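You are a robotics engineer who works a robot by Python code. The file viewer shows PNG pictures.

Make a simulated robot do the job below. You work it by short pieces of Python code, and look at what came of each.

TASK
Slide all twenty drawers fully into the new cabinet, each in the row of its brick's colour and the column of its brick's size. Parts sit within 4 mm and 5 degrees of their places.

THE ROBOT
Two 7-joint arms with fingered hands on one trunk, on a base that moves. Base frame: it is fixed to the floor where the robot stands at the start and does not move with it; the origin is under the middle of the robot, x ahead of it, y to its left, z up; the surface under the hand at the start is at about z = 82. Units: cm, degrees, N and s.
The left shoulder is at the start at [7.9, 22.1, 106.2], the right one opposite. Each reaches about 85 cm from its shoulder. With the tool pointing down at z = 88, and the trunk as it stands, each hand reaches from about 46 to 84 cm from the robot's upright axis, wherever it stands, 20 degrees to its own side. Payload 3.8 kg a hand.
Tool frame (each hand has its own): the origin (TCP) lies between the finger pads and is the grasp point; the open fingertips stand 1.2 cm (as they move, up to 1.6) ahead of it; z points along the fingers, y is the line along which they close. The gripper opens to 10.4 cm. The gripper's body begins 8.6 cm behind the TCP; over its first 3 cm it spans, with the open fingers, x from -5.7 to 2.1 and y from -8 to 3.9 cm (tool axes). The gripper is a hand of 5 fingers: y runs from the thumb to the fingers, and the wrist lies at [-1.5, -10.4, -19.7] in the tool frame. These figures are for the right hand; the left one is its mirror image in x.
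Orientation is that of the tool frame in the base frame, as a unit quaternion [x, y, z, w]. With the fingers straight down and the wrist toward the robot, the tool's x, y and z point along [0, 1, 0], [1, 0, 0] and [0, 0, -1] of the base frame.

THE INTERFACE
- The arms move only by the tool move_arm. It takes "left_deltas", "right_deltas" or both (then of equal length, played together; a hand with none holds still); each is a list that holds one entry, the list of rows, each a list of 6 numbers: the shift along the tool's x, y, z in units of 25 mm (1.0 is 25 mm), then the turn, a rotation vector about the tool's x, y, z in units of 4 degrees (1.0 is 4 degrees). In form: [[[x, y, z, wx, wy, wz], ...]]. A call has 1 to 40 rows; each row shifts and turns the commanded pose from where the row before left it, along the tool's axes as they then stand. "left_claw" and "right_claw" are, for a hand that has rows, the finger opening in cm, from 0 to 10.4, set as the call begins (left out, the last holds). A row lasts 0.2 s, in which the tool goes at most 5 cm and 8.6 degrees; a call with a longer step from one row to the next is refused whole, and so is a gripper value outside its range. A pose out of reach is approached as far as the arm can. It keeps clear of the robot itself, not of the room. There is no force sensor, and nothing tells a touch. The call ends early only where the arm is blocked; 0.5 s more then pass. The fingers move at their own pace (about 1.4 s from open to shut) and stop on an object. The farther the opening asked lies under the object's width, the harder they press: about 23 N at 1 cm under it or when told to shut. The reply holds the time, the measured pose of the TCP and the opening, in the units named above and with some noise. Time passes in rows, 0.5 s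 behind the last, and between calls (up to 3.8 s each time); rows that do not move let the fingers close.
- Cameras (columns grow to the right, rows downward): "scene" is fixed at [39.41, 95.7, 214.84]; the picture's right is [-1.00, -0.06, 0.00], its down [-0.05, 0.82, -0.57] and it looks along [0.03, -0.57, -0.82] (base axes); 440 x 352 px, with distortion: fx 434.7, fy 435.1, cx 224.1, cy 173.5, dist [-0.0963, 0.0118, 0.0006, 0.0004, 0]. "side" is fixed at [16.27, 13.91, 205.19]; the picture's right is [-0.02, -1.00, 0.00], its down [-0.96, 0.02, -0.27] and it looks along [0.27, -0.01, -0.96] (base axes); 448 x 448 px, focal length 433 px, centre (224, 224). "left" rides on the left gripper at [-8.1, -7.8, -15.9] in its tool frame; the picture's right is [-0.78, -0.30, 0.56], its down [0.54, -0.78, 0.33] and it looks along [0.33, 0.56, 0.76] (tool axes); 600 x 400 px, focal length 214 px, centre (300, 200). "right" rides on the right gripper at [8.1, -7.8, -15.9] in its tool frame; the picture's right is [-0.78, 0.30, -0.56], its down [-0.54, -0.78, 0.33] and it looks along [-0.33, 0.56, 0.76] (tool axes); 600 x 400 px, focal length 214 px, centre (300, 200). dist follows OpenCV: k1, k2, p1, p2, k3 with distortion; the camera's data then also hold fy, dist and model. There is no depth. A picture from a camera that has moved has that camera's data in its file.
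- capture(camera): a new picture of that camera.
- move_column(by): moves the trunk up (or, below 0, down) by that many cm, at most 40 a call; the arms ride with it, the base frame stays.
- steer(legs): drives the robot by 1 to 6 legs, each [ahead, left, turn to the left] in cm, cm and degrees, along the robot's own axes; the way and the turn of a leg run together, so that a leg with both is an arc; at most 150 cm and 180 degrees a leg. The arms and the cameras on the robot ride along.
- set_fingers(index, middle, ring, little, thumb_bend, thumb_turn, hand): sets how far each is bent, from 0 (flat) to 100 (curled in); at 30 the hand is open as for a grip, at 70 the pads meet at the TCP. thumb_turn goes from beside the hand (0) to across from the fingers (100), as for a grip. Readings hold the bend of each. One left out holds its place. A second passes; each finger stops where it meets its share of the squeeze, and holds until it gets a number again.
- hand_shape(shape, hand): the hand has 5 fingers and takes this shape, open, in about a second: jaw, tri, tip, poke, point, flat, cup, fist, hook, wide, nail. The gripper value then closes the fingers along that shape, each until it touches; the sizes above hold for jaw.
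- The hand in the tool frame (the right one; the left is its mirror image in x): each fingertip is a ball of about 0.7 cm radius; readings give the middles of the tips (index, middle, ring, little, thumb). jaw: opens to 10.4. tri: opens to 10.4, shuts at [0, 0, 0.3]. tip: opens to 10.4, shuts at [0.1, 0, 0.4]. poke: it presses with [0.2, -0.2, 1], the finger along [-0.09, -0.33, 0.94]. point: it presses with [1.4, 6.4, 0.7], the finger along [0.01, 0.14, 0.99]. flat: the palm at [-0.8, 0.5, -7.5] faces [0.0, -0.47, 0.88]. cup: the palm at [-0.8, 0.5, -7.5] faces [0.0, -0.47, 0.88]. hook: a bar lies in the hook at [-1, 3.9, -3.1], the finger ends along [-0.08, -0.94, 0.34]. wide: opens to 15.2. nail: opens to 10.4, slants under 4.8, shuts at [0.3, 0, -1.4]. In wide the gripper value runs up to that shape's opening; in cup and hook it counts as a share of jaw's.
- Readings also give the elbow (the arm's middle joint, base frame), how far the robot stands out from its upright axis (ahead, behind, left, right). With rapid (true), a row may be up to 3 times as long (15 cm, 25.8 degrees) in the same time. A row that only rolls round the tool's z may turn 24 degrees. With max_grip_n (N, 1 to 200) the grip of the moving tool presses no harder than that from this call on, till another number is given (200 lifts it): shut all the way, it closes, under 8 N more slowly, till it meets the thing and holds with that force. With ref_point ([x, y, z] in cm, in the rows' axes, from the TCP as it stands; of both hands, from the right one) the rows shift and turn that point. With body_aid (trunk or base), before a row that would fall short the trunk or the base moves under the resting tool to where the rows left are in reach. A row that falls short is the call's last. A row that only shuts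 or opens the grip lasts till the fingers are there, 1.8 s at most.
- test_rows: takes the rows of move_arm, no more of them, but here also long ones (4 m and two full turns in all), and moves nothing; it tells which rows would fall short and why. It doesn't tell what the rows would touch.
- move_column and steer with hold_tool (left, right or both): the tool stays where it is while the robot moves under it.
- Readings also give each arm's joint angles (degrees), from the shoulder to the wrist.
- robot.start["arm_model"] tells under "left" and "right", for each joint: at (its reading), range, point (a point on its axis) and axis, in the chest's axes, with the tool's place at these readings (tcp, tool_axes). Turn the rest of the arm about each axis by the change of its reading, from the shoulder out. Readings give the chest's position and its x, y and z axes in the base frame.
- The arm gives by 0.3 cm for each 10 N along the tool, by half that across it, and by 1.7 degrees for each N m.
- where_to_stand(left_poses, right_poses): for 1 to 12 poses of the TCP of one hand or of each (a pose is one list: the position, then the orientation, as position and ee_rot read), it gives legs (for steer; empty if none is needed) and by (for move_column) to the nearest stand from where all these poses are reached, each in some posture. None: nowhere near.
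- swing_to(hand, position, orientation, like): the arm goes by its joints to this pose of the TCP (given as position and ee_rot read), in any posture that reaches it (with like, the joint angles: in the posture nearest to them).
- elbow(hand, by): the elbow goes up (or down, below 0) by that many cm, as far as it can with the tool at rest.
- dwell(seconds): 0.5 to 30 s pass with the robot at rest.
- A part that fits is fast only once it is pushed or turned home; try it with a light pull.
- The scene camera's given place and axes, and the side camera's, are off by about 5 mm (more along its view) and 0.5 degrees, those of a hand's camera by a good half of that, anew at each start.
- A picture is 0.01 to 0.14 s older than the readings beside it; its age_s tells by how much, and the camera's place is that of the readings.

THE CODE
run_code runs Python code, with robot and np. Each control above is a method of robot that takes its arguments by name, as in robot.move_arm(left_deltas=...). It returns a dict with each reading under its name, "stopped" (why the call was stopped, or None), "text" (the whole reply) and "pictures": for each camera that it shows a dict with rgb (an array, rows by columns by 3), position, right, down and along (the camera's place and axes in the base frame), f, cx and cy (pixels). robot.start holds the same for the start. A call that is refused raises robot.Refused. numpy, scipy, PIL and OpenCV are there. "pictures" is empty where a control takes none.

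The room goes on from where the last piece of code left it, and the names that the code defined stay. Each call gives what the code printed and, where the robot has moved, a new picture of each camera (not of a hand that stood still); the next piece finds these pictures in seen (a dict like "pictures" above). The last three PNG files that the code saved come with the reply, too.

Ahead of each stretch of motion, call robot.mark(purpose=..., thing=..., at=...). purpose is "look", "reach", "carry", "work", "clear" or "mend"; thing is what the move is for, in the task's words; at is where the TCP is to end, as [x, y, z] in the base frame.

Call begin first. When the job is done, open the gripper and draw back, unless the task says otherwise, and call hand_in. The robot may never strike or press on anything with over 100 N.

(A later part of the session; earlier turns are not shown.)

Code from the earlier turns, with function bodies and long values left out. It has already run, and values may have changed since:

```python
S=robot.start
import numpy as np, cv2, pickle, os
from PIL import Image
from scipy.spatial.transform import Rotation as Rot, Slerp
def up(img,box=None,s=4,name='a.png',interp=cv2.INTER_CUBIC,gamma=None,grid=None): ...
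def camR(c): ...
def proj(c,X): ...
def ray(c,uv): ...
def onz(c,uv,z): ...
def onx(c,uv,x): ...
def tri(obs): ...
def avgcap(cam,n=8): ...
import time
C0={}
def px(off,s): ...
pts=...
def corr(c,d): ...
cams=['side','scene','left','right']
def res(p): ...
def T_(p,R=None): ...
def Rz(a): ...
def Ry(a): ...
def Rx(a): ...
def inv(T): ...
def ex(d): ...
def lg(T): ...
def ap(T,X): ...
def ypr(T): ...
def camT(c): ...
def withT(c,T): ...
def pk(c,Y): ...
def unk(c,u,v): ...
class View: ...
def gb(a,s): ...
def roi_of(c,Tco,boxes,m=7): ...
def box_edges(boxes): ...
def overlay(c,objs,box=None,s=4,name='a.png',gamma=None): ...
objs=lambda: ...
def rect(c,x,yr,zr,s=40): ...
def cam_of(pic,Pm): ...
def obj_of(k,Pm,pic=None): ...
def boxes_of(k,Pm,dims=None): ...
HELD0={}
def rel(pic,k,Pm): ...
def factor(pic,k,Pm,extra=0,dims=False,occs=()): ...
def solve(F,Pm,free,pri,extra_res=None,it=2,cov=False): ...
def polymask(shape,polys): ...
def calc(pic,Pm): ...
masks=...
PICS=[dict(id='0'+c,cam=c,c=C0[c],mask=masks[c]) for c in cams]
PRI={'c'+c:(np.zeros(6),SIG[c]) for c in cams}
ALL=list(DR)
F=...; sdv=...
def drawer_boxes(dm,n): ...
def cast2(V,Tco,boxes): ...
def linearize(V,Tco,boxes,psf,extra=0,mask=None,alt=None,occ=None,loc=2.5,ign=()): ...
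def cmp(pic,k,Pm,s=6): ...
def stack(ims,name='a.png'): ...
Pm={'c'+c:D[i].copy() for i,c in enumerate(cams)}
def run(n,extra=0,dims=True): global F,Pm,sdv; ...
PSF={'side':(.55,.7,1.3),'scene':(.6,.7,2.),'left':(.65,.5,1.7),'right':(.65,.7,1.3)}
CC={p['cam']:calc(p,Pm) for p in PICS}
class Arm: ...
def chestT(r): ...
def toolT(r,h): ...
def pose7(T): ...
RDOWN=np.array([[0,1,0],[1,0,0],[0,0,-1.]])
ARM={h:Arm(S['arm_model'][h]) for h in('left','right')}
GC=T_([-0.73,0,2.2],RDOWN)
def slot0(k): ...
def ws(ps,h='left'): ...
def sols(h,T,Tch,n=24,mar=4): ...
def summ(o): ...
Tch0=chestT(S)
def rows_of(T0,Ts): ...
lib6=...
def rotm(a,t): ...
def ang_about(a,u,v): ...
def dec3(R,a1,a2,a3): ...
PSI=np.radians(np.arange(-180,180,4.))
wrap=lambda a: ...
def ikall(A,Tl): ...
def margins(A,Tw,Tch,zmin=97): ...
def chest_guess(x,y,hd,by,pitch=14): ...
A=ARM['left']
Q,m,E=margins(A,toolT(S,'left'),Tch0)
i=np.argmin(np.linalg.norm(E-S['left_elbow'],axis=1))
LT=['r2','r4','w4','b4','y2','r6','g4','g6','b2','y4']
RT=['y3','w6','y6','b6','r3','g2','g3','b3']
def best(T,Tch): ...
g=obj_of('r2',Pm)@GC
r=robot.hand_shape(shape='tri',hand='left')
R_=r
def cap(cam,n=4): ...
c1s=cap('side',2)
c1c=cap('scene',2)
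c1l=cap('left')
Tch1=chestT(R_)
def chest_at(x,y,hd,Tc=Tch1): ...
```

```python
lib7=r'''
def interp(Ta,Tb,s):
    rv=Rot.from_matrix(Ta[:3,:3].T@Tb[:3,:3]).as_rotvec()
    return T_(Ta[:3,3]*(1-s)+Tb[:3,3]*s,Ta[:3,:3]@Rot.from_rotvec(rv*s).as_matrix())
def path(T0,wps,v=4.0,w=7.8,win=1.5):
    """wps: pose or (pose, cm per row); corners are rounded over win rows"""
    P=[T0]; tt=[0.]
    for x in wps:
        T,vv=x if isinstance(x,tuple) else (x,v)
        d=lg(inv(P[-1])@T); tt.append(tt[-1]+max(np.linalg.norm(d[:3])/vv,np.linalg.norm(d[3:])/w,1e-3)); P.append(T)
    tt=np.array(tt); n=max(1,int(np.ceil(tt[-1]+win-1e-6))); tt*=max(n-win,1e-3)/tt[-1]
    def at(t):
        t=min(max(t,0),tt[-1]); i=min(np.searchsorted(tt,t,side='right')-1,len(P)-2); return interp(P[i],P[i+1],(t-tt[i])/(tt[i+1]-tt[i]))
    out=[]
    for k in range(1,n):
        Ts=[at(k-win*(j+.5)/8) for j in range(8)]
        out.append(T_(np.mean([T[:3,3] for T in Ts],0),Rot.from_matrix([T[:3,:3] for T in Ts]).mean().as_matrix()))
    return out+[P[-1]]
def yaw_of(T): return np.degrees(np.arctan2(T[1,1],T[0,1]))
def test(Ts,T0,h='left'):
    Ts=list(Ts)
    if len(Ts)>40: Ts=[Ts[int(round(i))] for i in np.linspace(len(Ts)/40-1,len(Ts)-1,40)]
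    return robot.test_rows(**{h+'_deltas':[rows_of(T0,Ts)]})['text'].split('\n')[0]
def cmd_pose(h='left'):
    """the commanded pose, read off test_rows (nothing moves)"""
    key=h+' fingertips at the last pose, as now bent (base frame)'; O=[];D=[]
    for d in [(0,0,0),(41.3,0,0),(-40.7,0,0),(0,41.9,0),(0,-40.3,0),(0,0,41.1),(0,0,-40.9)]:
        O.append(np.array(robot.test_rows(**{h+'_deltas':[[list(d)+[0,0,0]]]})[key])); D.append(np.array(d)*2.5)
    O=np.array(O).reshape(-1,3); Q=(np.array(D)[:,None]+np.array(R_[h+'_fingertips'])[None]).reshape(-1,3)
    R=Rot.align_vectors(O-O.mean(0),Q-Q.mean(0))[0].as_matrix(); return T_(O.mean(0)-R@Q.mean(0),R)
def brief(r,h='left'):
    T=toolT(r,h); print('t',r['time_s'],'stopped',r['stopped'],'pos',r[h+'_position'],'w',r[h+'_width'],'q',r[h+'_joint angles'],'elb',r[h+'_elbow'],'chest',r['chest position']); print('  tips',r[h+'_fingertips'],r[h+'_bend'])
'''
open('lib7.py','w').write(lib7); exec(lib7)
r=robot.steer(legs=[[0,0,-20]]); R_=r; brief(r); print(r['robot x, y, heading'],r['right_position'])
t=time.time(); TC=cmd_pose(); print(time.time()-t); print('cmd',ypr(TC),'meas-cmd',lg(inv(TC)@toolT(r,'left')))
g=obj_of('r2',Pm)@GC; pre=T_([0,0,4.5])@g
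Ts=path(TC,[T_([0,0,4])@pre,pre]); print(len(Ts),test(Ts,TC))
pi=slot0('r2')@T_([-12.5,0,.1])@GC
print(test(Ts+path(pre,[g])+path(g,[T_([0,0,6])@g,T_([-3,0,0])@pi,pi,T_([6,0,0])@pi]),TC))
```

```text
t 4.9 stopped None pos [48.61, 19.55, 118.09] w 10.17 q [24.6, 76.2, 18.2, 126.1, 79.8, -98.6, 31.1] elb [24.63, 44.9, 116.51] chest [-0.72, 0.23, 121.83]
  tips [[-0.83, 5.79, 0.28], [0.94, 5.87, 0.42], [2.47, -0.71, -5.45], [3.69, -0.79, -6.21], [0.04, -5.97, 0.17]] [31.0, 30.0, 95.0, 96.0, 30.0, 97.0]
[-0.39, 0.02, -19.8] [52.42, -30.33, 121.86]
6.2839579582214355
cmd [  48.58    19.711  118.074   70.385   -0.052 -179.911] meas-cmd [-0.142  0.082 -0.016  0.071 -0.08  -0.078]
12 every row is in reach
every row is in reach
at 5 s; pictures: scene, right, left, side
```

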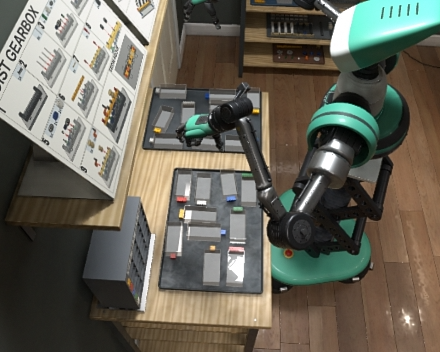

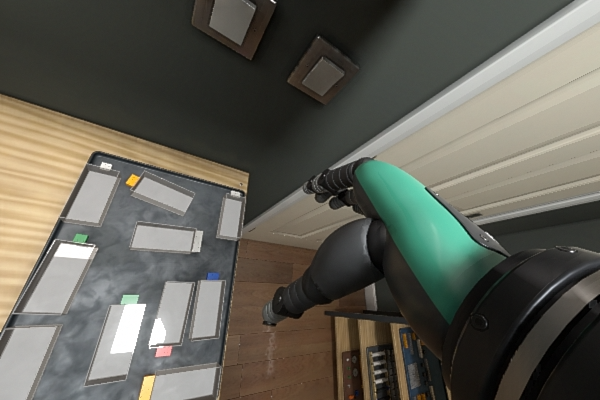

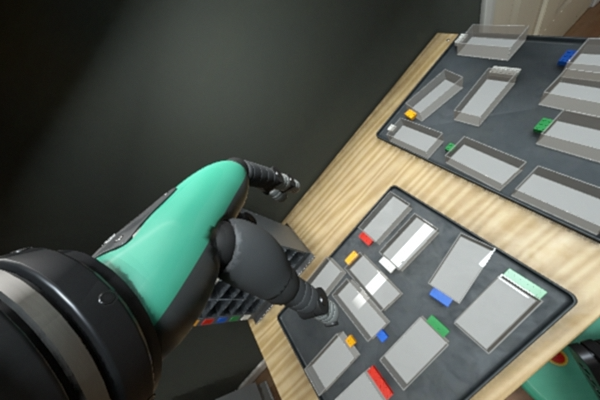

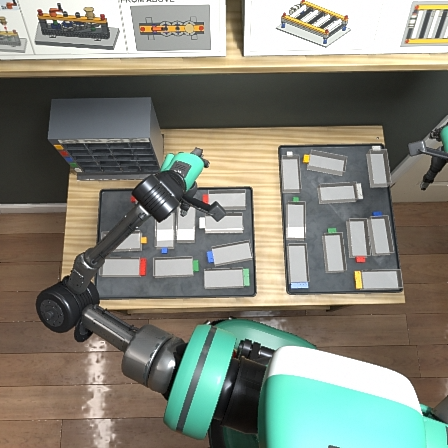

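```python
lib8=r'''
MOBS={'left':[],'right':[]}
def mount(h):
    M=MOBS[h]; return T_(np.mean([m[:3,3] for m in M],0),Rot.from_matrix([m[:3,:3] for m in M]).mean().as_matrix())
NP=[0]
def snap(cam='left',n=4,mask=None):
    c=cap(cam,n); NP[0]+=1; p=dict(id='%d%s'%(NP[0],cam),cam=cam,c=c,mask=mask,present=list(ONTRAY),inserted=list(INS))
    if cam in MOBS:
        p['read']=toolT(R_,cam); p['tips']=np.array(R_[cam+'_fingertips']); p['width']=R_[cam+'_width']; p['cmd']=TC.copy()
        MOBS[cam].append(inv(p['read'])@camT(c)); p['tool']=camT(c)@inv(mount(cam))
    return p
LOG=[]
def go(Ts,claw=None,grip=None,hold=0,check=True):
    global TC,R_
    Ts=list(Ts)+[Ts[-1]]*hold
    if check:
        tx=test(Ts,TC)
        if not tx.startswith('every row'): raise RuntimeError(tx)
    while Ts:
        part,Ts=Ts[:40],Ts[40:]; kw={}
        if claw is not None: kw['left_claw']=float(claw)
        if grip is not None: kw['max_grip_n']=grip
        r=robot.move_arm(left_deltas=[rows_of(TC,part)],**kw); R_=r; TC=part[-1]; LOG.append(({k:v for k,v in r.items() if k!='pictures'},TC.copy())); claw=grip=None
        e=lg(inv(TC)@toolT(r,'left'))
        print('  t',r['time_s'],'rows',len(part),'w',r['left_width'],'err',np.round(e,2),'q',np.round(r['left_joint angles']).astype(int),'elb',np.round(r['left_elbow']).astype(int),'ch',r['chest position'][2])
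        if r['stopped']: print(r['text']); raise RuntimeError('stopped: %s'%r['stopped'])
    return r
'''
open('lib8.py','w').write(lib8); exec(lib8)
ONTRAY=list(ALL); INS=[]
for p in PICS: p['present']=list(ALL); p['inserted']=[]
MOBS['left']+=[inv(toolT(S,'left'))@camT(C0['left'])]; MOBS['right']+=[inv(toolT(S,'right'))@camT(C0['right'])]
mL=polymask((400,600),[[(0,230),(160,185),(235,152),(302,180),(300,200),(282,215),(300,275),(342,300),(342,330),(290,318),(215,290),(150,400),(0,400)]])
PICS.append(snap('left',5,mL)); PICS.append(snap('right',5,masks['right']))
for m in MOBS['left']: print(ypr(m))
r=go(Ts,claw=3.6,check=False); brief(r)
pA=snap('left',5); print(ypr(MOBS['left'][-1])); print('camtool-cmd',lg(inv(TC)@pA['tool']))
overlay(calc(pA,Pm),[(obj_of(k,Pm),boxes_of(k,Pm)) for k in ONTRAY],None,3,'a.png',gamma=.8);
```

```text
[  -8.11    -7.9    -15.97  -159.104  -33.903   23.547]
[  -8.104   -7.761  -16.055 -159.039  -33.99    23.52 ]
  t 7.8 rows 12 w 3.57 err [-0.07  0.    0.01  0.23 -0.11 -0.08] q [  27   57    7   54   84 -101  -95] elb [ 27  40 108] ch 121.66
t 7.8 stopped None pos [57.32, 39.67, 89.62] w 3.57 q [26.8, 57.3, 7.2, 54.3, 83.5, -100.7, -95.1] elb [26.53, 40.13, 108.13] chest [-0.69, 0.29, 121.66]
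  tips [[-0.93, 2.47, 0.44], [0.89, 2.4, 0.42], [2.47, -0.71, -5.45], [3.63, -0.77, -6.24], [-0.01, -2.67, 0.23]] [56.0, 57.0, 95.0, 96.0, 56.0, 100.0]
[  -8.111   -7.768  -15.813 -159.197  -33.908   23.667]
camtool-cmd [-0.086  0.053  0.144  0.172 -0.158 -0.115]
at 8 s; pictures: scene, left, side, a.png
```

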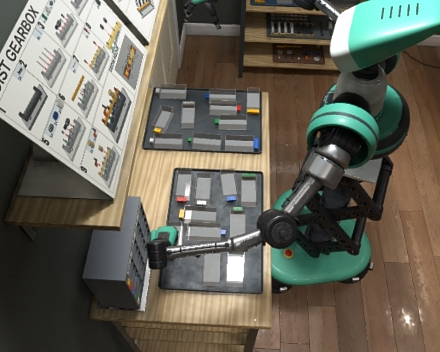

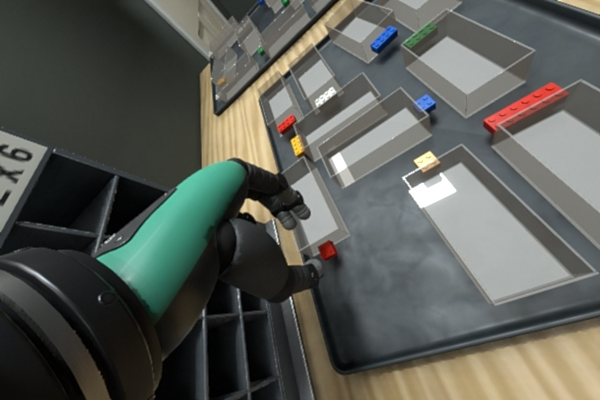

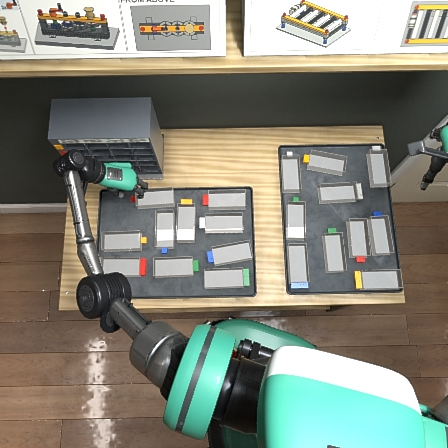

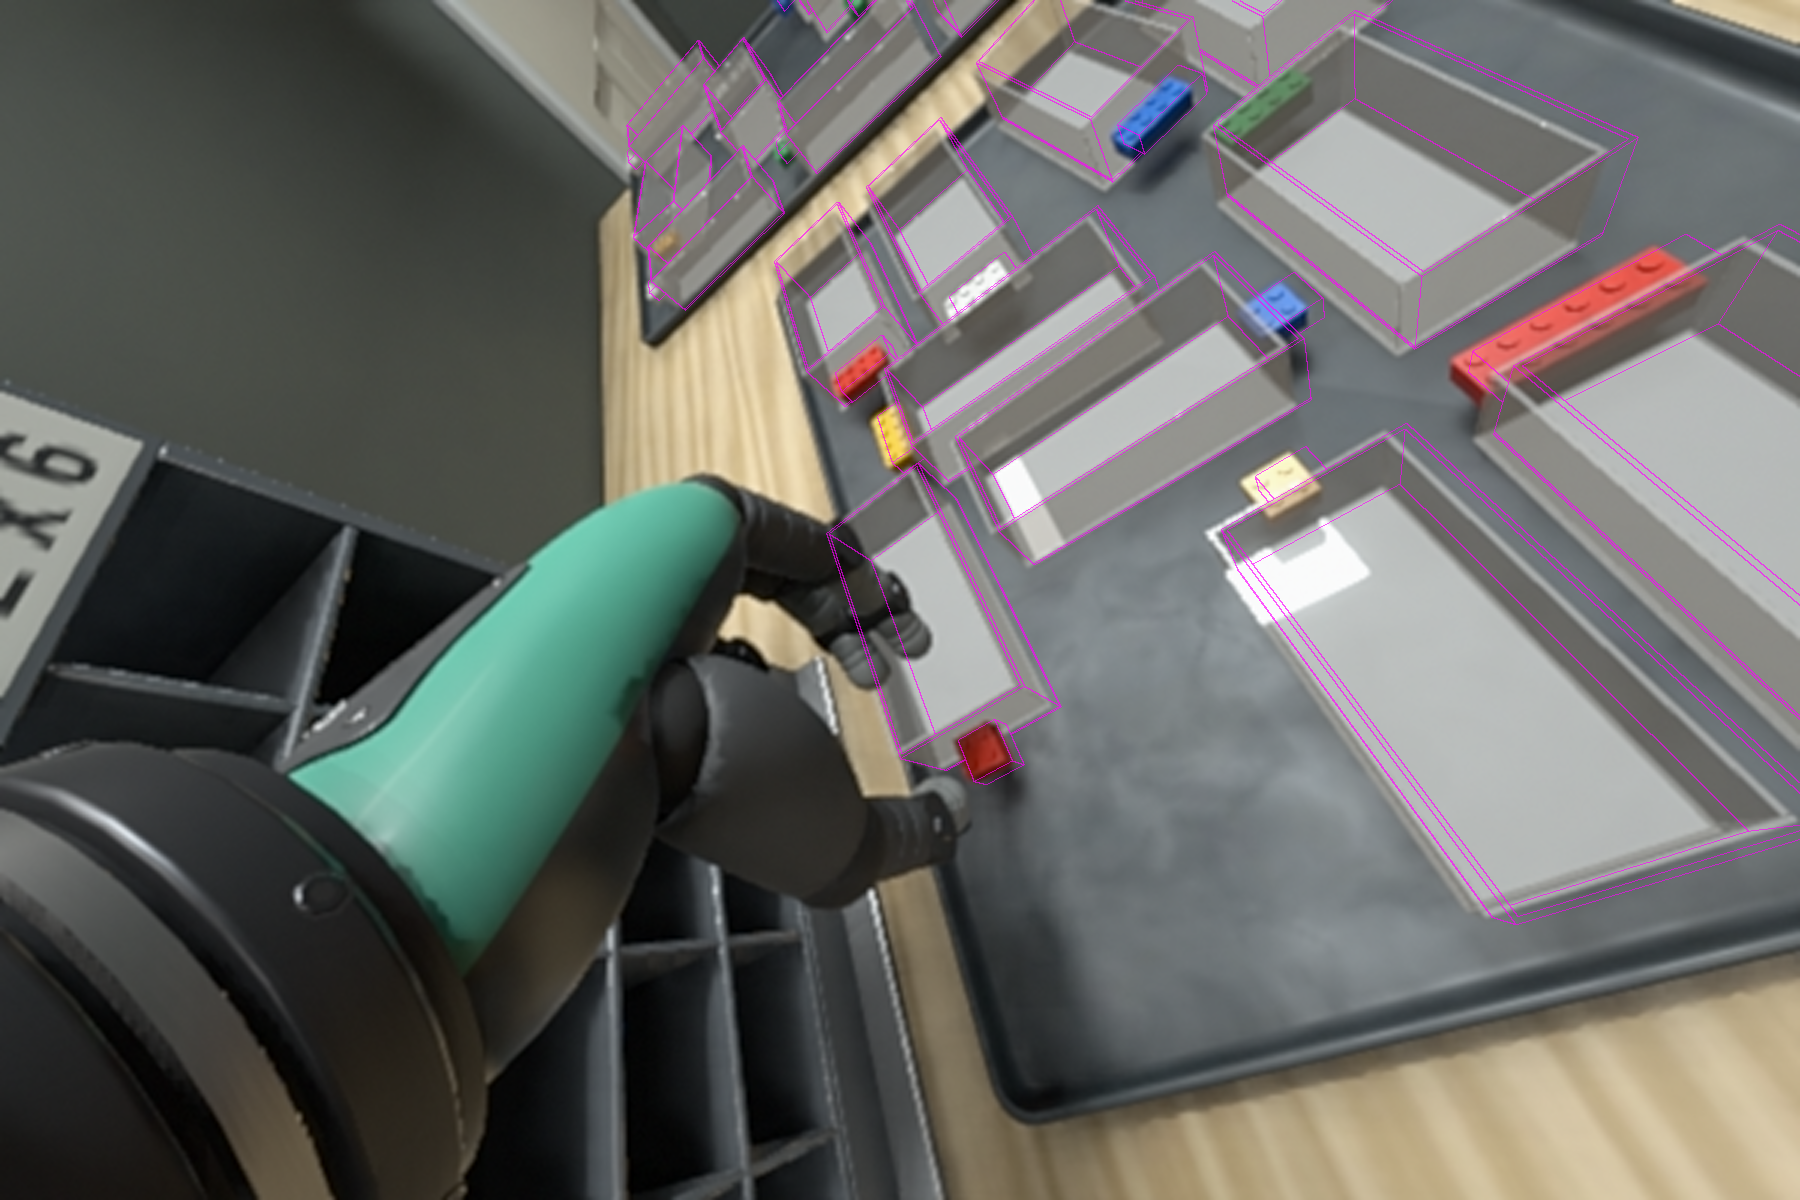

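```python
lib9=r'''
def handmask(c,extra_polys=()):
    return polymask(c['rgb'].shape,[[(0,245),(95,245),(160,185),(225,156),(245,158),(282,172),(305,190),(313,215),(295,232),(285,232),(290,262),(322,255),(326,280),(300,300),(275,306),(218,282),(200,320),(165,365),(160,400),(0,400)]]+list(extra_polys))
NSIG=np.array([.05,.05,.05,.07,.07,.07])
def facs(pics,extra=0,dims=False,only=None,maxd=110):
    F=[]
    for p in pics:
        for k in (only or p['present']):
            if k not in p['present']: continue
            if p['cam'] in('left','right') and np.linalg.norm(rel(p,k,Pm)[:3,3])>maxd: continue
            f=factor(p,k,Pm,extra,dims,p['present']+p.get('occ',[]))
            if f: F.append(f)
    return F
def align(p,sched=(3,3,2,2,1,1,.5,0),only=None,maxd=70):
    global Pm
    k='n'+p['id']; Pm.setdefault(k,np.zeros(6)); PRI[k]=(np.zeros(6),NSIG)
    for e in sched:
        F=facs([p],e,False,only,maxd); Pm=solve(F,Pm,[k],{k:(np.zeros(6),np.array([.5,.5,.5,1,1,1]))})
    print(p['id'],Pm[k],len(F),np.round(np.mean([f['rms'] for f in F]),1)); return F
'''
open('lib9.py','w').write(lib9); exec(lib9)
pA['mask']=handmask(pA['c']); PICS.append(pA)
for p in PICS[2:]: align(p,(1,1,.5,0) if p['id'][0]=='0' else (3,3,3,2,2,2,1,1,.5,0,0))
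overlay(calc(pA,Pm),[(obj_of(k,Pm),boxes_of(k,Pm)) for k in ONTRAY],(200,0,600,330),4,'a.png',gamma=.8);
```

```text
0left [ 0.015  0.007 -0.     0.009 -0.024 -0.   ] 11 6.8
0right [ 0.03   0.023 -0.017  0.039 -0.049 -0.001] 11 6.6
1left [ 0.155 -0.289  0.135 -0.048 -0.099 -0.056] 17 8.2
2right [-0.142 -0.016  0.138 -0.082  0.25  -0.237] 10 7.7
3left [-0.274 -0.192 -0.22  -0.15  -0.083  0.257] 14 11.8
at 8 s; pictures: a.png
```

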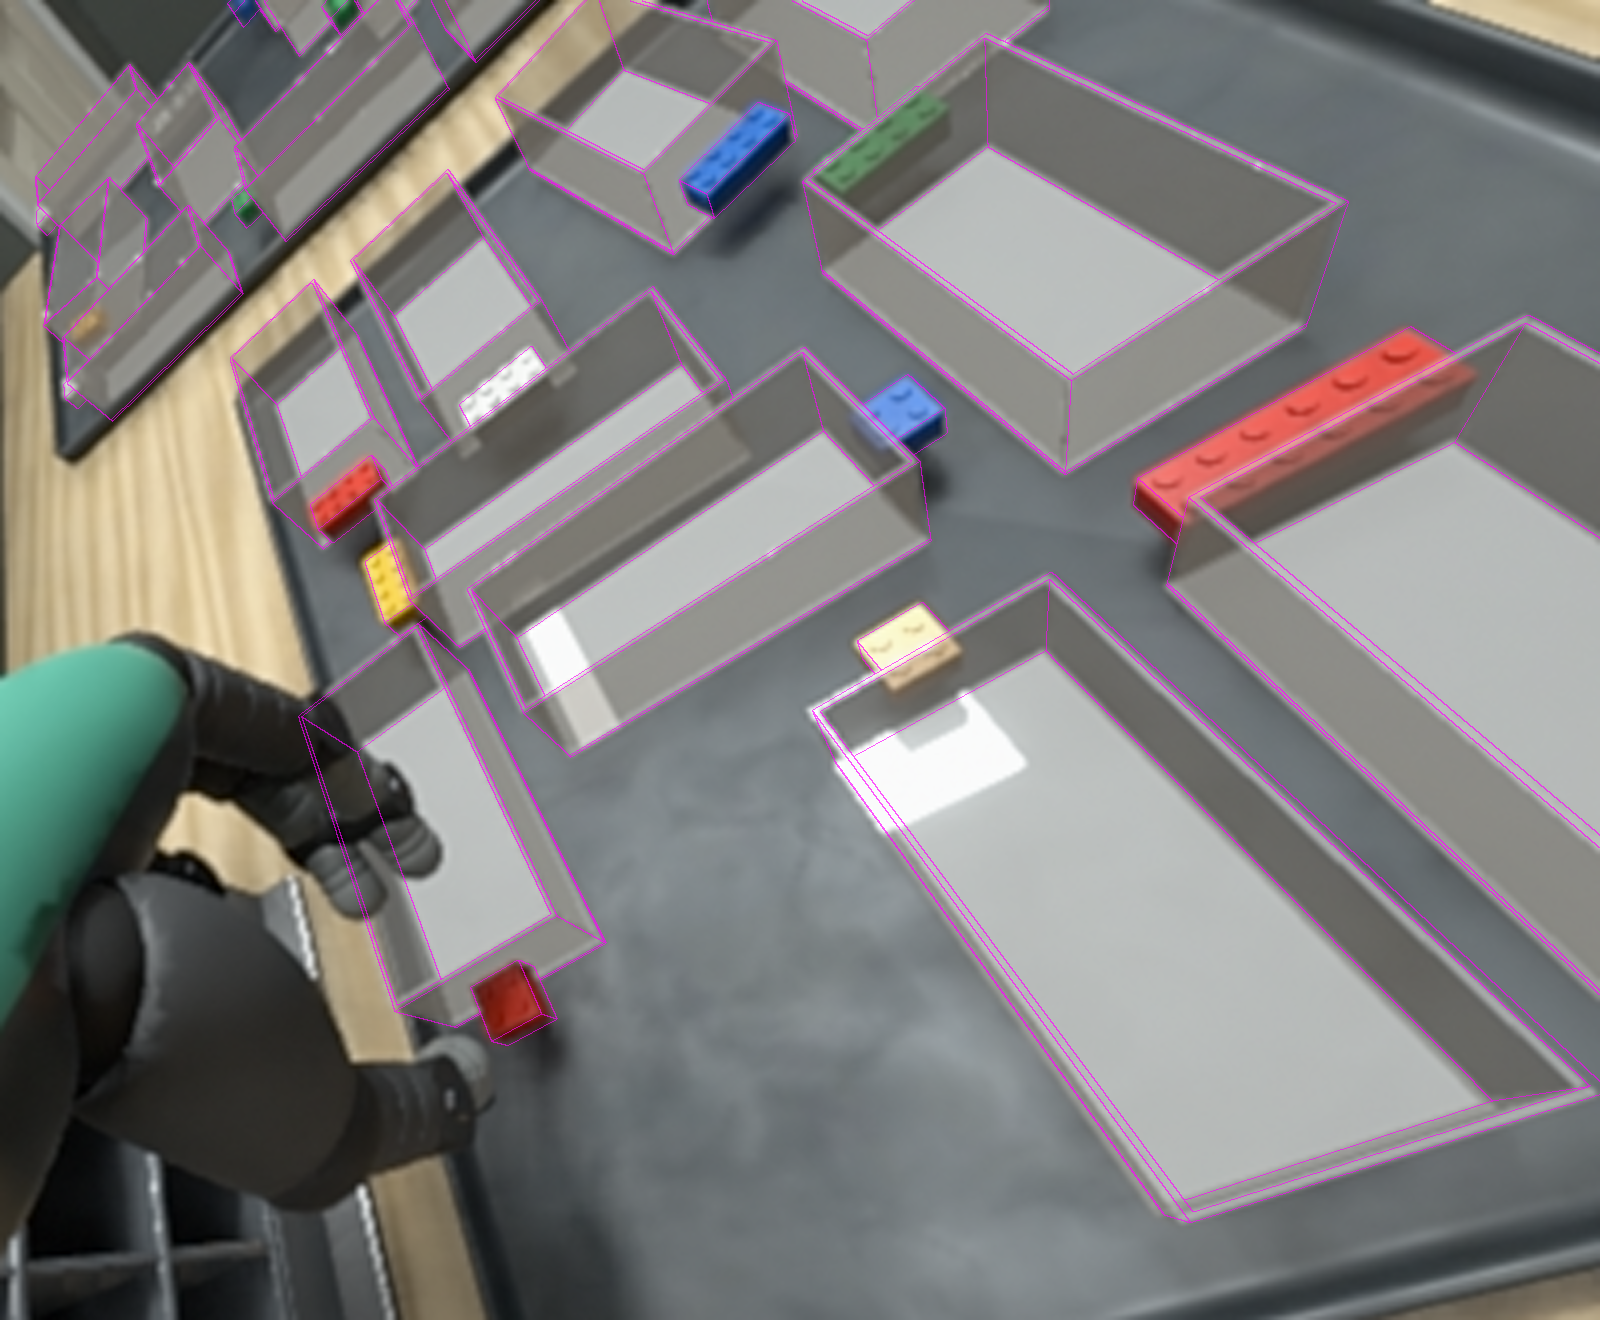

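```python
src=open('lib3.py').read()
old="""                d=lg(inv(f['T0'])@rel(f['pic'],f['k'],P))
                return np.r_[d,P[f['dk']]-f['d0']] if f['dk'] else d"""
new="""                dk='cdim' if f['k']=='cab' else 'dm'; sc=P[dk][0]/f['d0'][0]; T=rel(f['pic'],f['k'],P); T[:3,3]/=sc; d=lg(inv(f['T0'])@T)
                return np.r_[d,P[dk]/sc-f['d0']] if f['dk'] else d"""
assert old in src
src=src.replace(old,new).replace("f['k'],'zt',f['dk']):","f['k'],'zt','cdim' if f['k']=='cab' else 'dm'):")
open('lib3.py','w').write(src)
_psf=PSF; exec(src); PSF=_psf
PRI['dm']=(np.array([11.0,5.2,3.3,.12,1.17,.96,1.58]),np.array([.3,.2,.2,.03,.3,.03,.02]))
def ba(n,dims=False,pics=None):
    global Pm,sdv,F
    pics=pics or PICS
    for i in range(n):
        F=facs(pics,0,dims)
        free=['c'+c for c in cams]+ALL+['zt']+(['dm'] if dims else [])+['n'+p['id'] for p in pics if 'n'+p['id'] in Pm]
        for f in F: f['w']=.3
        Pm,sdv=solve(F,Pm,free,PRI,cov=True)
        print(len(F),np.round([np.mean([f['rms'] for f in F if f['pic'] is p]) for p in pics],1),Pm['dm'],Pm['zt'])
t=time.time(); ba(6,True); print(time.time()-t)
for k in Pm:
    if k[0] in 'cnz' or k in('r2','dm'): print(k,Pm[k],sdv[k])
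def tipview(p,box,s=8,name='b.png'):
    im=up(p['c']['rgb'],box,s,None,gamma=.6); Tc=inv(p['tool'])@camT(p['c'])@ex(Pm['c'+p['cam']])
    for t_ in p['tips'][[0,1,4]]:
        Y=ap(inv(Tc),t_); uv=(pk(p['c'],Y)-box[:2])*s; cv2.circle(im,tuple(int(v) for v in uv),int(.7/Y[2]*p['c']['f']*s),(255,0,255),1)
    Image.fromarray(im).save(name)
tipview(pA,(250,170,350,300),9,'b.png')
```

```text
111 [ 8.4  7.7  6.6  6.6  7.4  7.6 11. ] [11.082  5.236  3.319  0.121  1.196  0.94   1.594] [82.468]
111 [ 8.4  7.7  6.5  6.5  6.8  7.2 10.2] [11.082  5.233  3.314  0.12   1.192  0.937  1.596] [82.474]
111 [8.4 7.7 6.4 6.4 6.4 6.9 9.7] [11.079  5.23   3.31   0.12   1.186  0.937  1.597] [82.484]
111 [8.4 7.7 6.4 6.5 6.1 6.8 9.3] [11.075  5.227  3.306  0.12   1.181  0.938  1.598] [82.497]
111 [8.4 7.8 6.4 6.4 5.9 6.8 9. ] [11.071  5.223  3.303  0.119  1.176  0.938  1.598] [82.507]
111 [8.4 7.7 6.3 6.4 5.8 6.7 8.8] [11.068  5.221  3.299  0.119  1.173  0.938  1.599] [82.517]
44.4767370223999
cside [ 0.398  0.023 -1.371 -0.052 -0.018 -0.249] [0.168 0.177 0.232 0.077 0.073 0.097]
cscene [ 0.35  -0.127 -0.206 -0.549  0.511  0.047] [0.221 0.235 0.264 0.079 0.085 0.097]
cleft [0.024 0.031 0.158 0.072 0.096 0.072] [0.125 0.087 0.162 0.069 0.055 0.085]
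cright [ 0.166  0.225  0.419  0.126  0.004 -0.061] [0.131 0.108 0.175 0.086 0.077 0.092]
zt [82.517] [0.222]
dm [11.068  5.221  3.299  0.119  1.173  0.938  1.599] [0.018 0.008 0.006 0.001 0.021 0.021 0.005]
r2 [ 57.615  38.819 -86.543] [0.056 0.055 0.172]
n0left [-0.028  0.079 -0.02   0.011 -0.017 -0.   ] [0.041 0.042 0.035 0.048 0.045 0.041]
n0right [ 0.023 -0.048 -0.022  0.069 -0.002  0.088] [0.042 0.042 0.037 0.058 0.056 0.05 ]
n1left [ 0.03  -0.068  0.056  0.004 -0.022 -0.089] [0.039 0.039 0.034 0.047 0.045 0.041]
n2right [-0.035  0.047  0.026 -0.077  0.007 -0.101] [0.042 0.043 0.037 0.058 0.057 0.05 ]
n3left [-0.001 -0.011 -0.033 -0.014  0.035  0.099] [0.048 0.048 0.042 0.047 0.046 0.041]
at 8 s; pictures: b.png
```

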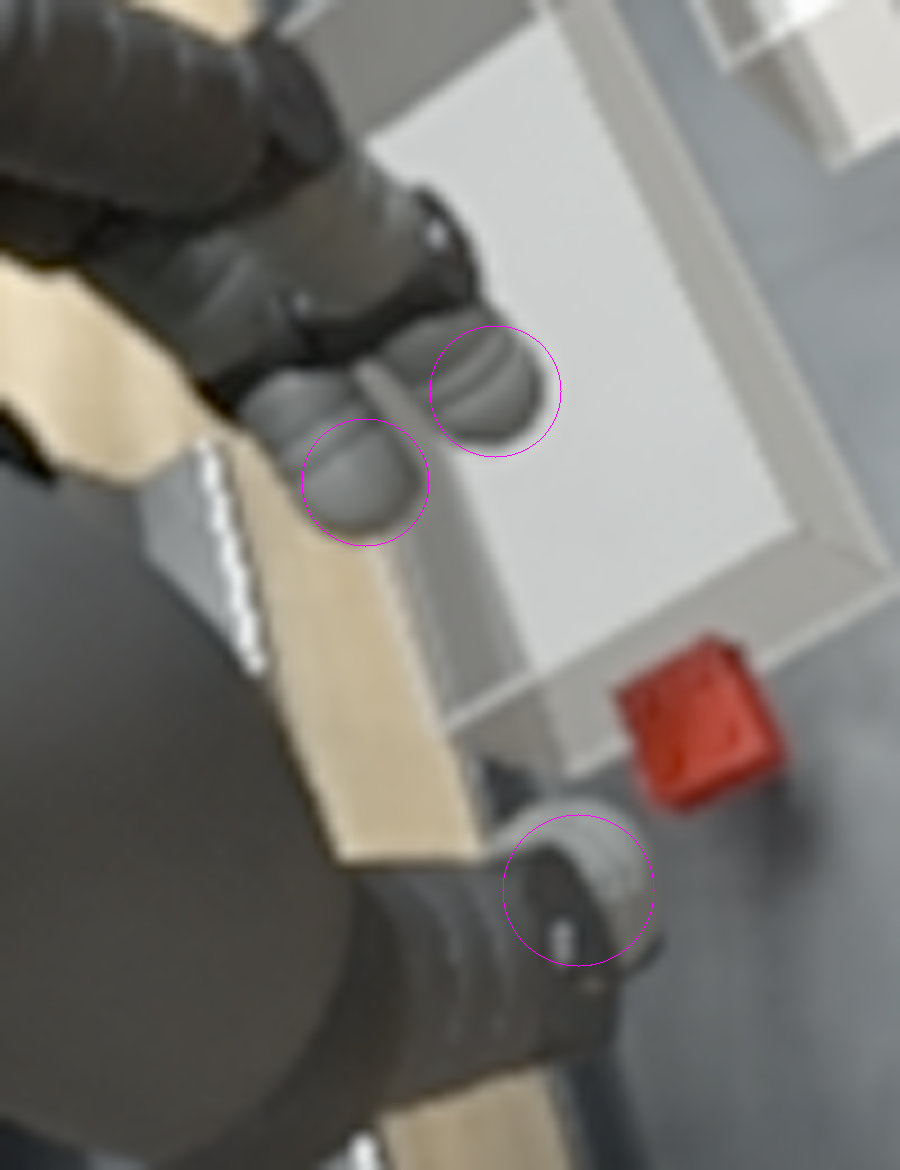

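```python
PHI=5.0
GC=T_([-0.68,0,2.05],Ry(-PHI)@RDOWN)
g=obj_of('r2',Pm)@GC
print(ypr(obj_of('r2',Pm)),lg(inv(TC)@g))
robot.mark(purpose='reach',thing='drawer with the red 2x2 brick',at=pose7(g)[:3])
go(path(TC,[(T_([0,0,2.5])@g,2.),(g,1.5)]))
r=go([TC],claw=0,grip=15,check=False); brief(r)
pB=snap('left',5); pB['mask']=handmask(pB['c']); print('camtool-cmd',lg(inv(TC)@pB['tool']))
overlay(calc(pB,Pm),[(obj_of(k,Pm),boxes_of(k,Pm)) for k in ONTRAY],(200,90,400,300),6,'a.png',gamma=.8); tipview(pB,(250,170,350,300),9,'b.png')
```

```text
[ 57.615  38.819  82.517 -86.543   0.      0.   ] [ 0.17   0.186  5.065 -5.     0.014 -0.331]
  t 9.1 rows 5 w 3.57 err [ 0.07  0.08  0.03  0.19 -0.16  0.24] q [  33   53    4   40   82  -99 -106] elb [ 29  38 107] ch 121.66
  t 10.8 rows 1 w 1.38 err [ 0.1   0.04  0.01  0.19 -0.04  0.24] q [  33   53    4   39   82  -99 -106] elb [ 29  38 107] ch 121.66
t 10.8 stopped None pos [57.68, 39.46, 84.56] w 1.38 q [33.4, 53.3, 3.8, 39.4, 82.0, -98.7, -105.7] elb [28.66, 38.32, 107.48] chest [-0.68, 0.29, 121.66]
  tips [[-0.79, 1.2, 0.35], [0.78, 1.2, 0.4], [2.49, -0.69, -5.99], [3.59, -0.85, -6.53], [0.06, -1.56, 0.22]] [66.0, 66.0, 98.0, 100.0, 63.0, 100.0]
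camtool-cmd [-0.009 -0.079  0.065  0.344 -0.228  0.237]
at 11 s; pictures: scene, left, side, a.png, b.png
```

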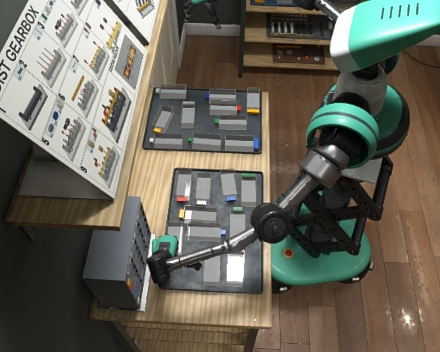

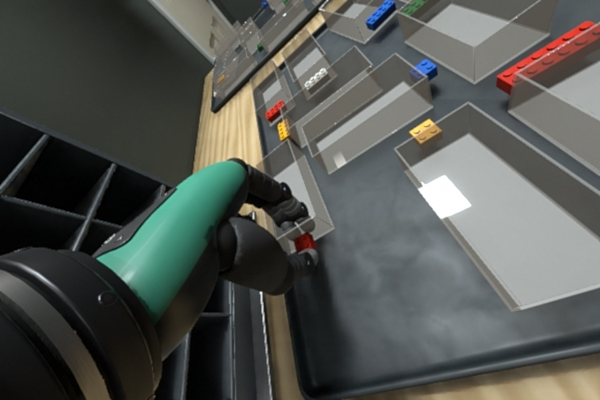

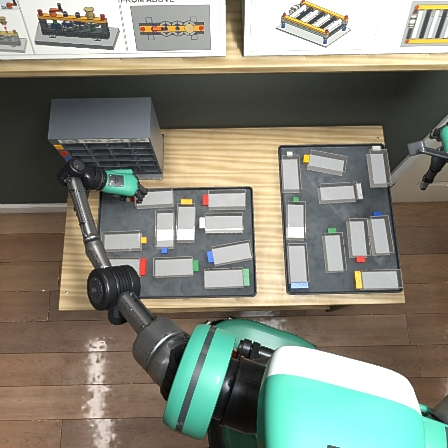

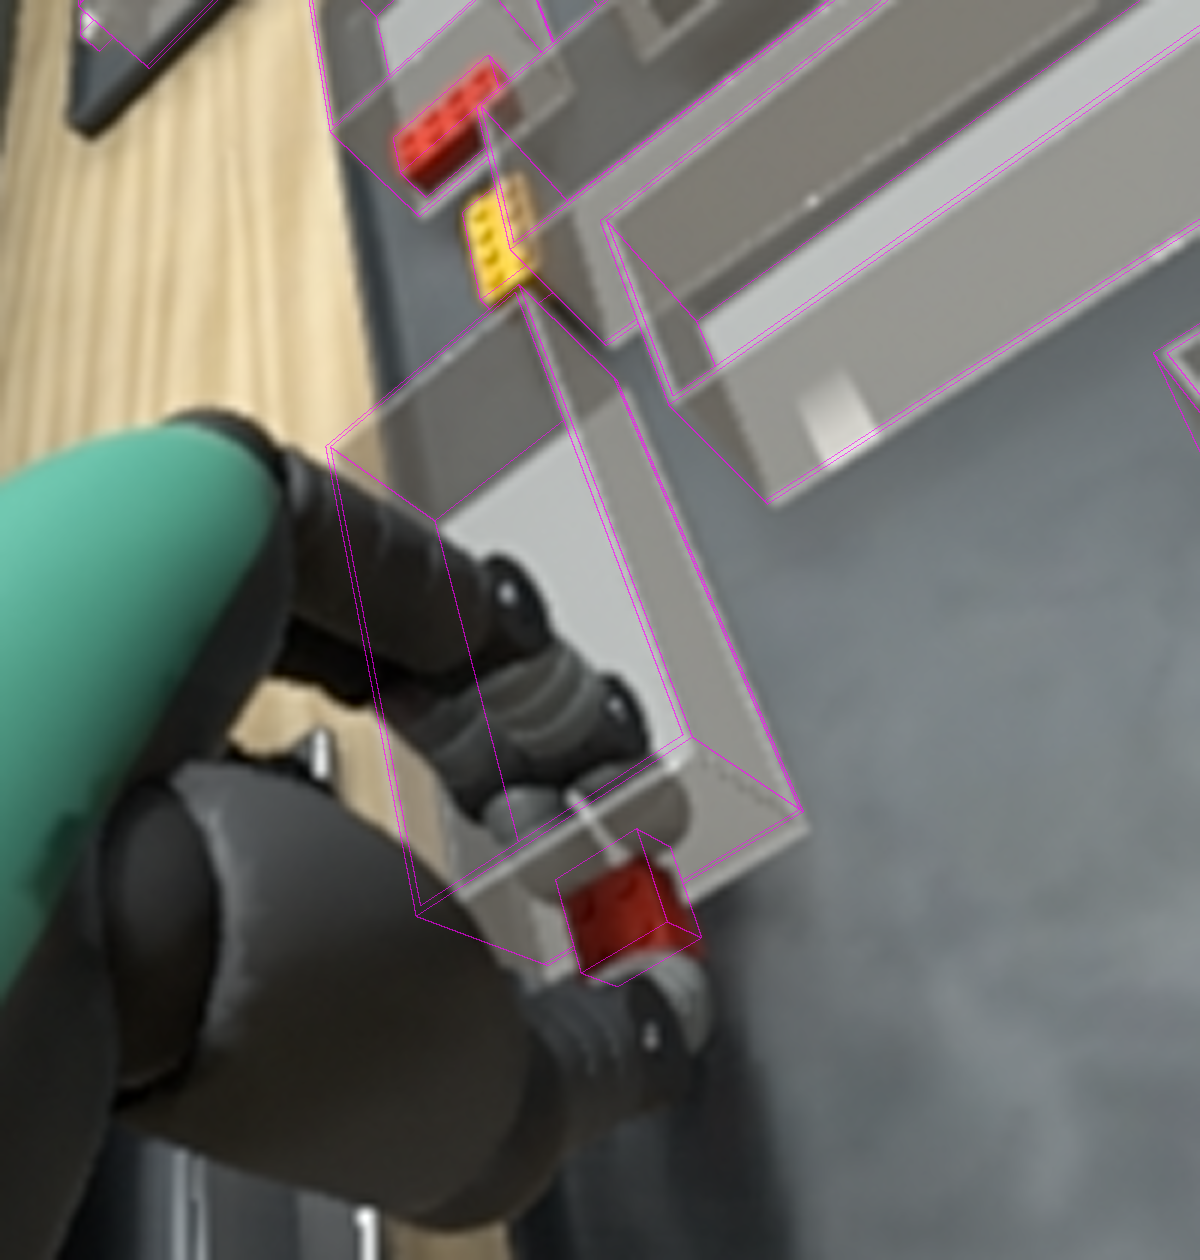

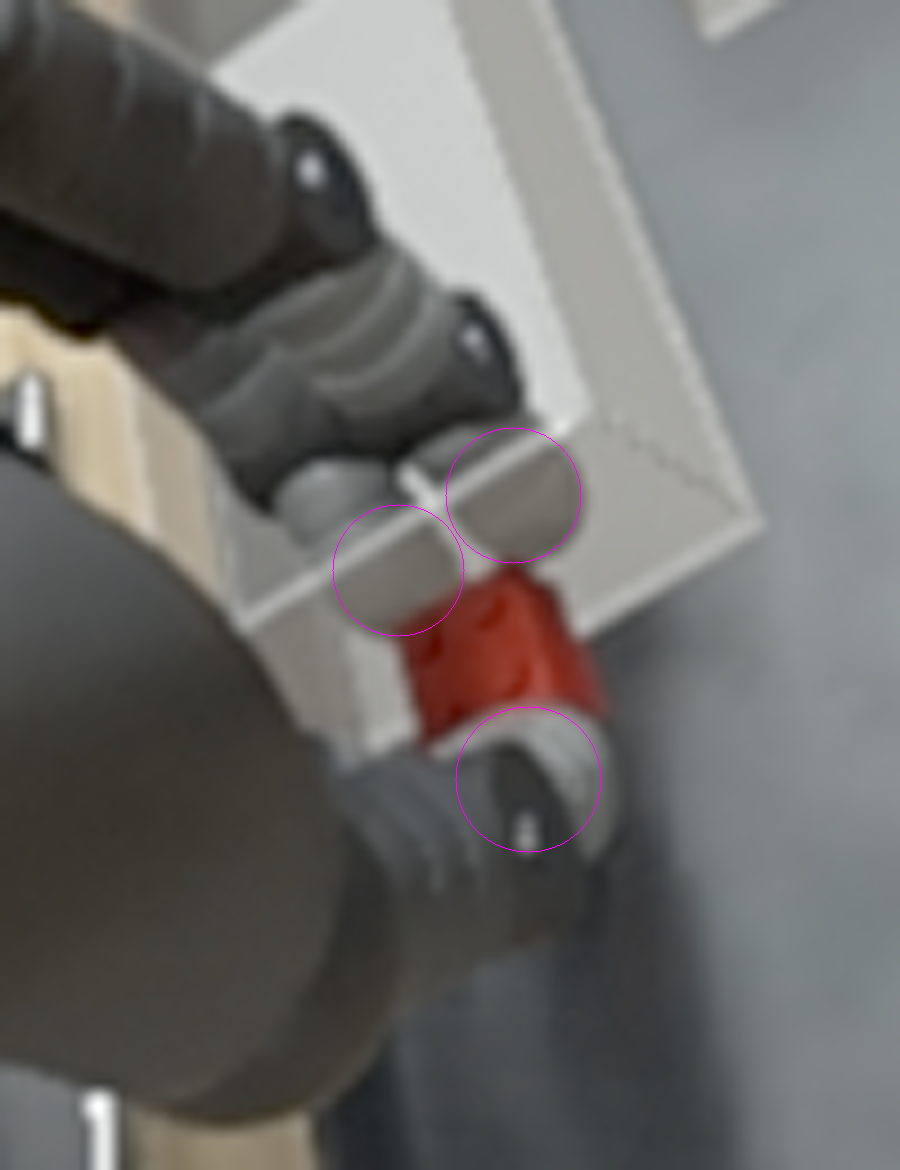

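```python
lib10=r'''
_o=[(-1200,900),(-300,600),(0,485),(150,415),(220,400),(288,440),(380,490),(480,550),(522,550),(556,628),(592,665),(638,676),(654,738),(694,778),(696,840),(640,852),(560,902),(516,882),(476,824),(376,714),(275,674),(245,728),(332,724),(344,788),(434,868),(502,956),(530,980),(590,970),(660,941),(708,966),(716,1030),(694,1094),(584,1154),(500,1230),(300,1205),(100,1125),(-200,1600),(-240,1860),(-1200,1860)]
GRIPMASK=polymask((400,600),[[(200+x/6-.5,90+y/6-.5) for x,y in _o]])
HSIG=np.array([.25,.25,.3,5,4,4])
def fit_held(pics,k,init=None,sched=(3,2,2,1.5,1,1,.5,.5,0,0,0,0,0),occ=(),show=True,tag=''):
    global Pm
    hk='h'+k+tag; HELD0[hk]=inv(GC); Pm[hk]=np.zeros(6) if init is None else np.array(init,float)
    for e in sched:
        F=[f for p in pics for f in [factor(p,hk,Pm,e,False,list(occ))] if f]
        Pm,s=solve(F,Pm,[hk],{hk:(np.zeros(6),HSIG)},cov=True)
    if show: print('held',k,Pm[hk],'sd',s[hk],'rms',[round(f['rms'],1) for f in F],[f['n'] for f in F])
    return HELD0[hk]@ex(Pm[hk])
'''
open('lib10.py','w').write(lib10); exec(lib10)
pB['mask']=GRIPMASK; pB['present']=[k for k in ALL if k!='r2']; align(pB,(1,.5,0,0,0))
Th=fit_held([pB],'r2'); print('world',ypr(obj_of('hr2',Pm,pB)))
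ims=[overlay(calc(pB,Pm),[(obj_of('hr2',Pm,pB),boxes_of('hr2',Pm))],(230,120,350,280),6,None,gamma=.8)]
ONTRAY.remove('r2')
robot.mark(purpose='carry',thing='drawer with the red 2x2 brick',at=pose7(slot0('r2')@T_([-5.5,0,0])@GC)[:3])
r=go(path(TC,[(T_([-1,0,6])@TC,2.5)])); brief(r)
pC=snap('left',5,GRIPMASK); print('camtool-cmd',lg(inv(TC)@pC['tool'])); align(pC,(1,.5,0,0,0))
Th=fit_held([pC],'r2',Pm['hr2']); print('world',ypr(obj_of('hr2',Pm,pC)))
ims.append(overlay(calc(pC,Pm),[(obj_of('hr2',Pm,pC),boxes_of('hr2',Pm))],(230,120,350,280),6,None,gamma=.8)); Image.fromarray(np.hstack(ims)).save('a.png')
```

```text
4left [ 0.054  0.075 -0.008 -0.055 -0.05   0.01 ] 11 10.9
held r2 [-0.127  0.136 -0.044  0.857 -0.186 -0.501] sd [0.03  0.02  0.042 0.169 0.13  0.111] rms [7.4] [1572]
world [ 57.775  38.965  82.412 -87.314   0.104   0.599]
  t 12.1 rows 4 w 1.34 err [ 0.09 -0.07  0.1   0.07 -0.04  0.13] q [  25   57   11   53   87 -103  -96] elb [ 27  40 108] ch 121.65
t 12.1 stopped None pos [56.66, 39.56, 90.46] w 1.34 q [25.1, 57.1, 11.2, 53.4, 86.8, -103.0, -96.1] elb [26.59, 40.18, 108.28] chest [-0.68, 0.31, 121.65]
  tips [[-0.79, 1.2, 0.35], [0.78, 1.2, 0.4], [2.47, -0.35, -6.58], [3.7, -0.63, -6.92], [0.06, -1.56, 0.22]] [66.0, 66.0, 100.0, 100.0, 63.0, 100.0]
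camtool-cmd [-0.069 -0.021  0.128  0.038 -0.041  0.23 ]
5left [ 0.059 -0.005 -0.058  0.019  0.062 -0.073] 13 12.0
held r2 [-0.131  0.079 -0.047  0.844 -0.032 -0.808] sd [0.028 0.019 0.04  0.181 0.149 0.127] rms [8.4] [1561]
world [ 56.674  38.975  88.398 -87.506   0.031   0.878]
at 12 s; pictures: scene, left, side, a.png
```

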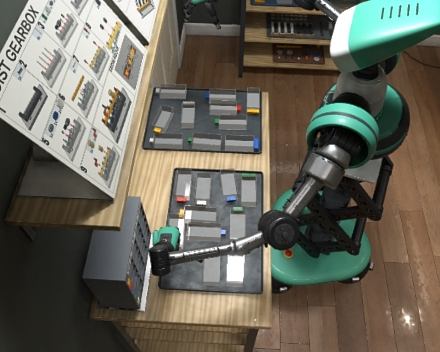

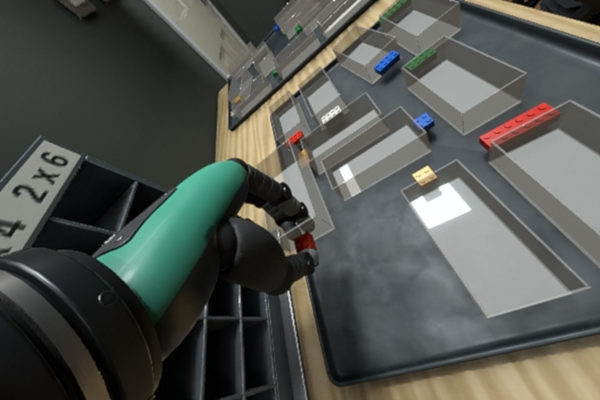

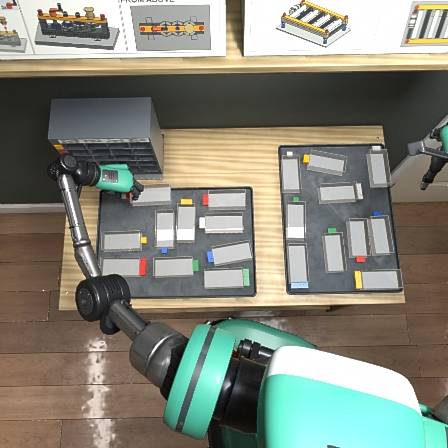

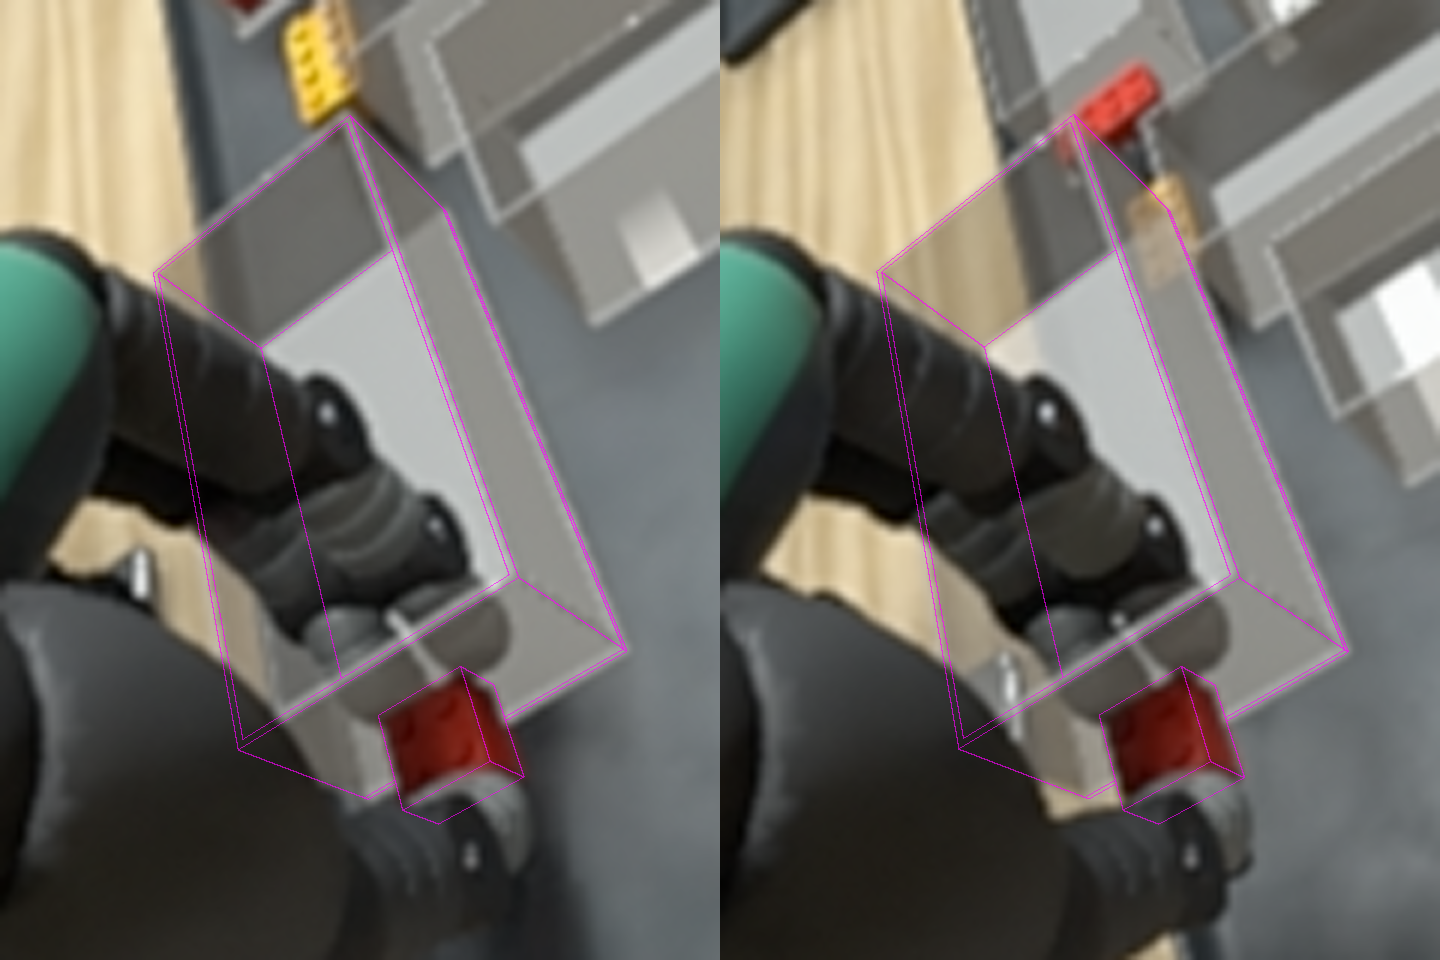

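```python
PICS+= [pB,pC]
CC={p['cam']:calc(p,Pm) for p in PICS[:4]}
for k in ['TBL','TBR','TFL','TFR','BFL','BFR','tabNL','tabNR','tray1FR','tray2FL']: print(k,tri([(CC[c],uv) for c,uv in pts[k]])[0])
up(pA['c']['rgb'],(0,115,180,265),9,'a.png',gamma=.55); up(pB['c']['rgb'],(0,105,190,265),8,'b.png',gamma=.55); up(pC['c']['rgb'],(160,280,320,400),9,'c.png',gamma=.55);
```

```text
TBL [ 77.295  56.992 107.24 ]
TBR [ 77.639  31.421 107.062]
TFL [ 65.994  57.02  107.075]
TFR [ 66.091  31.421 107.055]
BFL [64.363 57.627 82.658]
BFR [64.527 31.287 82.849]
tabNL [25.708 59.943 82.196]
tabNR [ 26.063 -38.245  81.939]
tray1FR [61.204  4.261 83.059]
tray2FL [74.843 -4.645 82.687]
at 12 s; pictures: a.png, b.png, c.png
```

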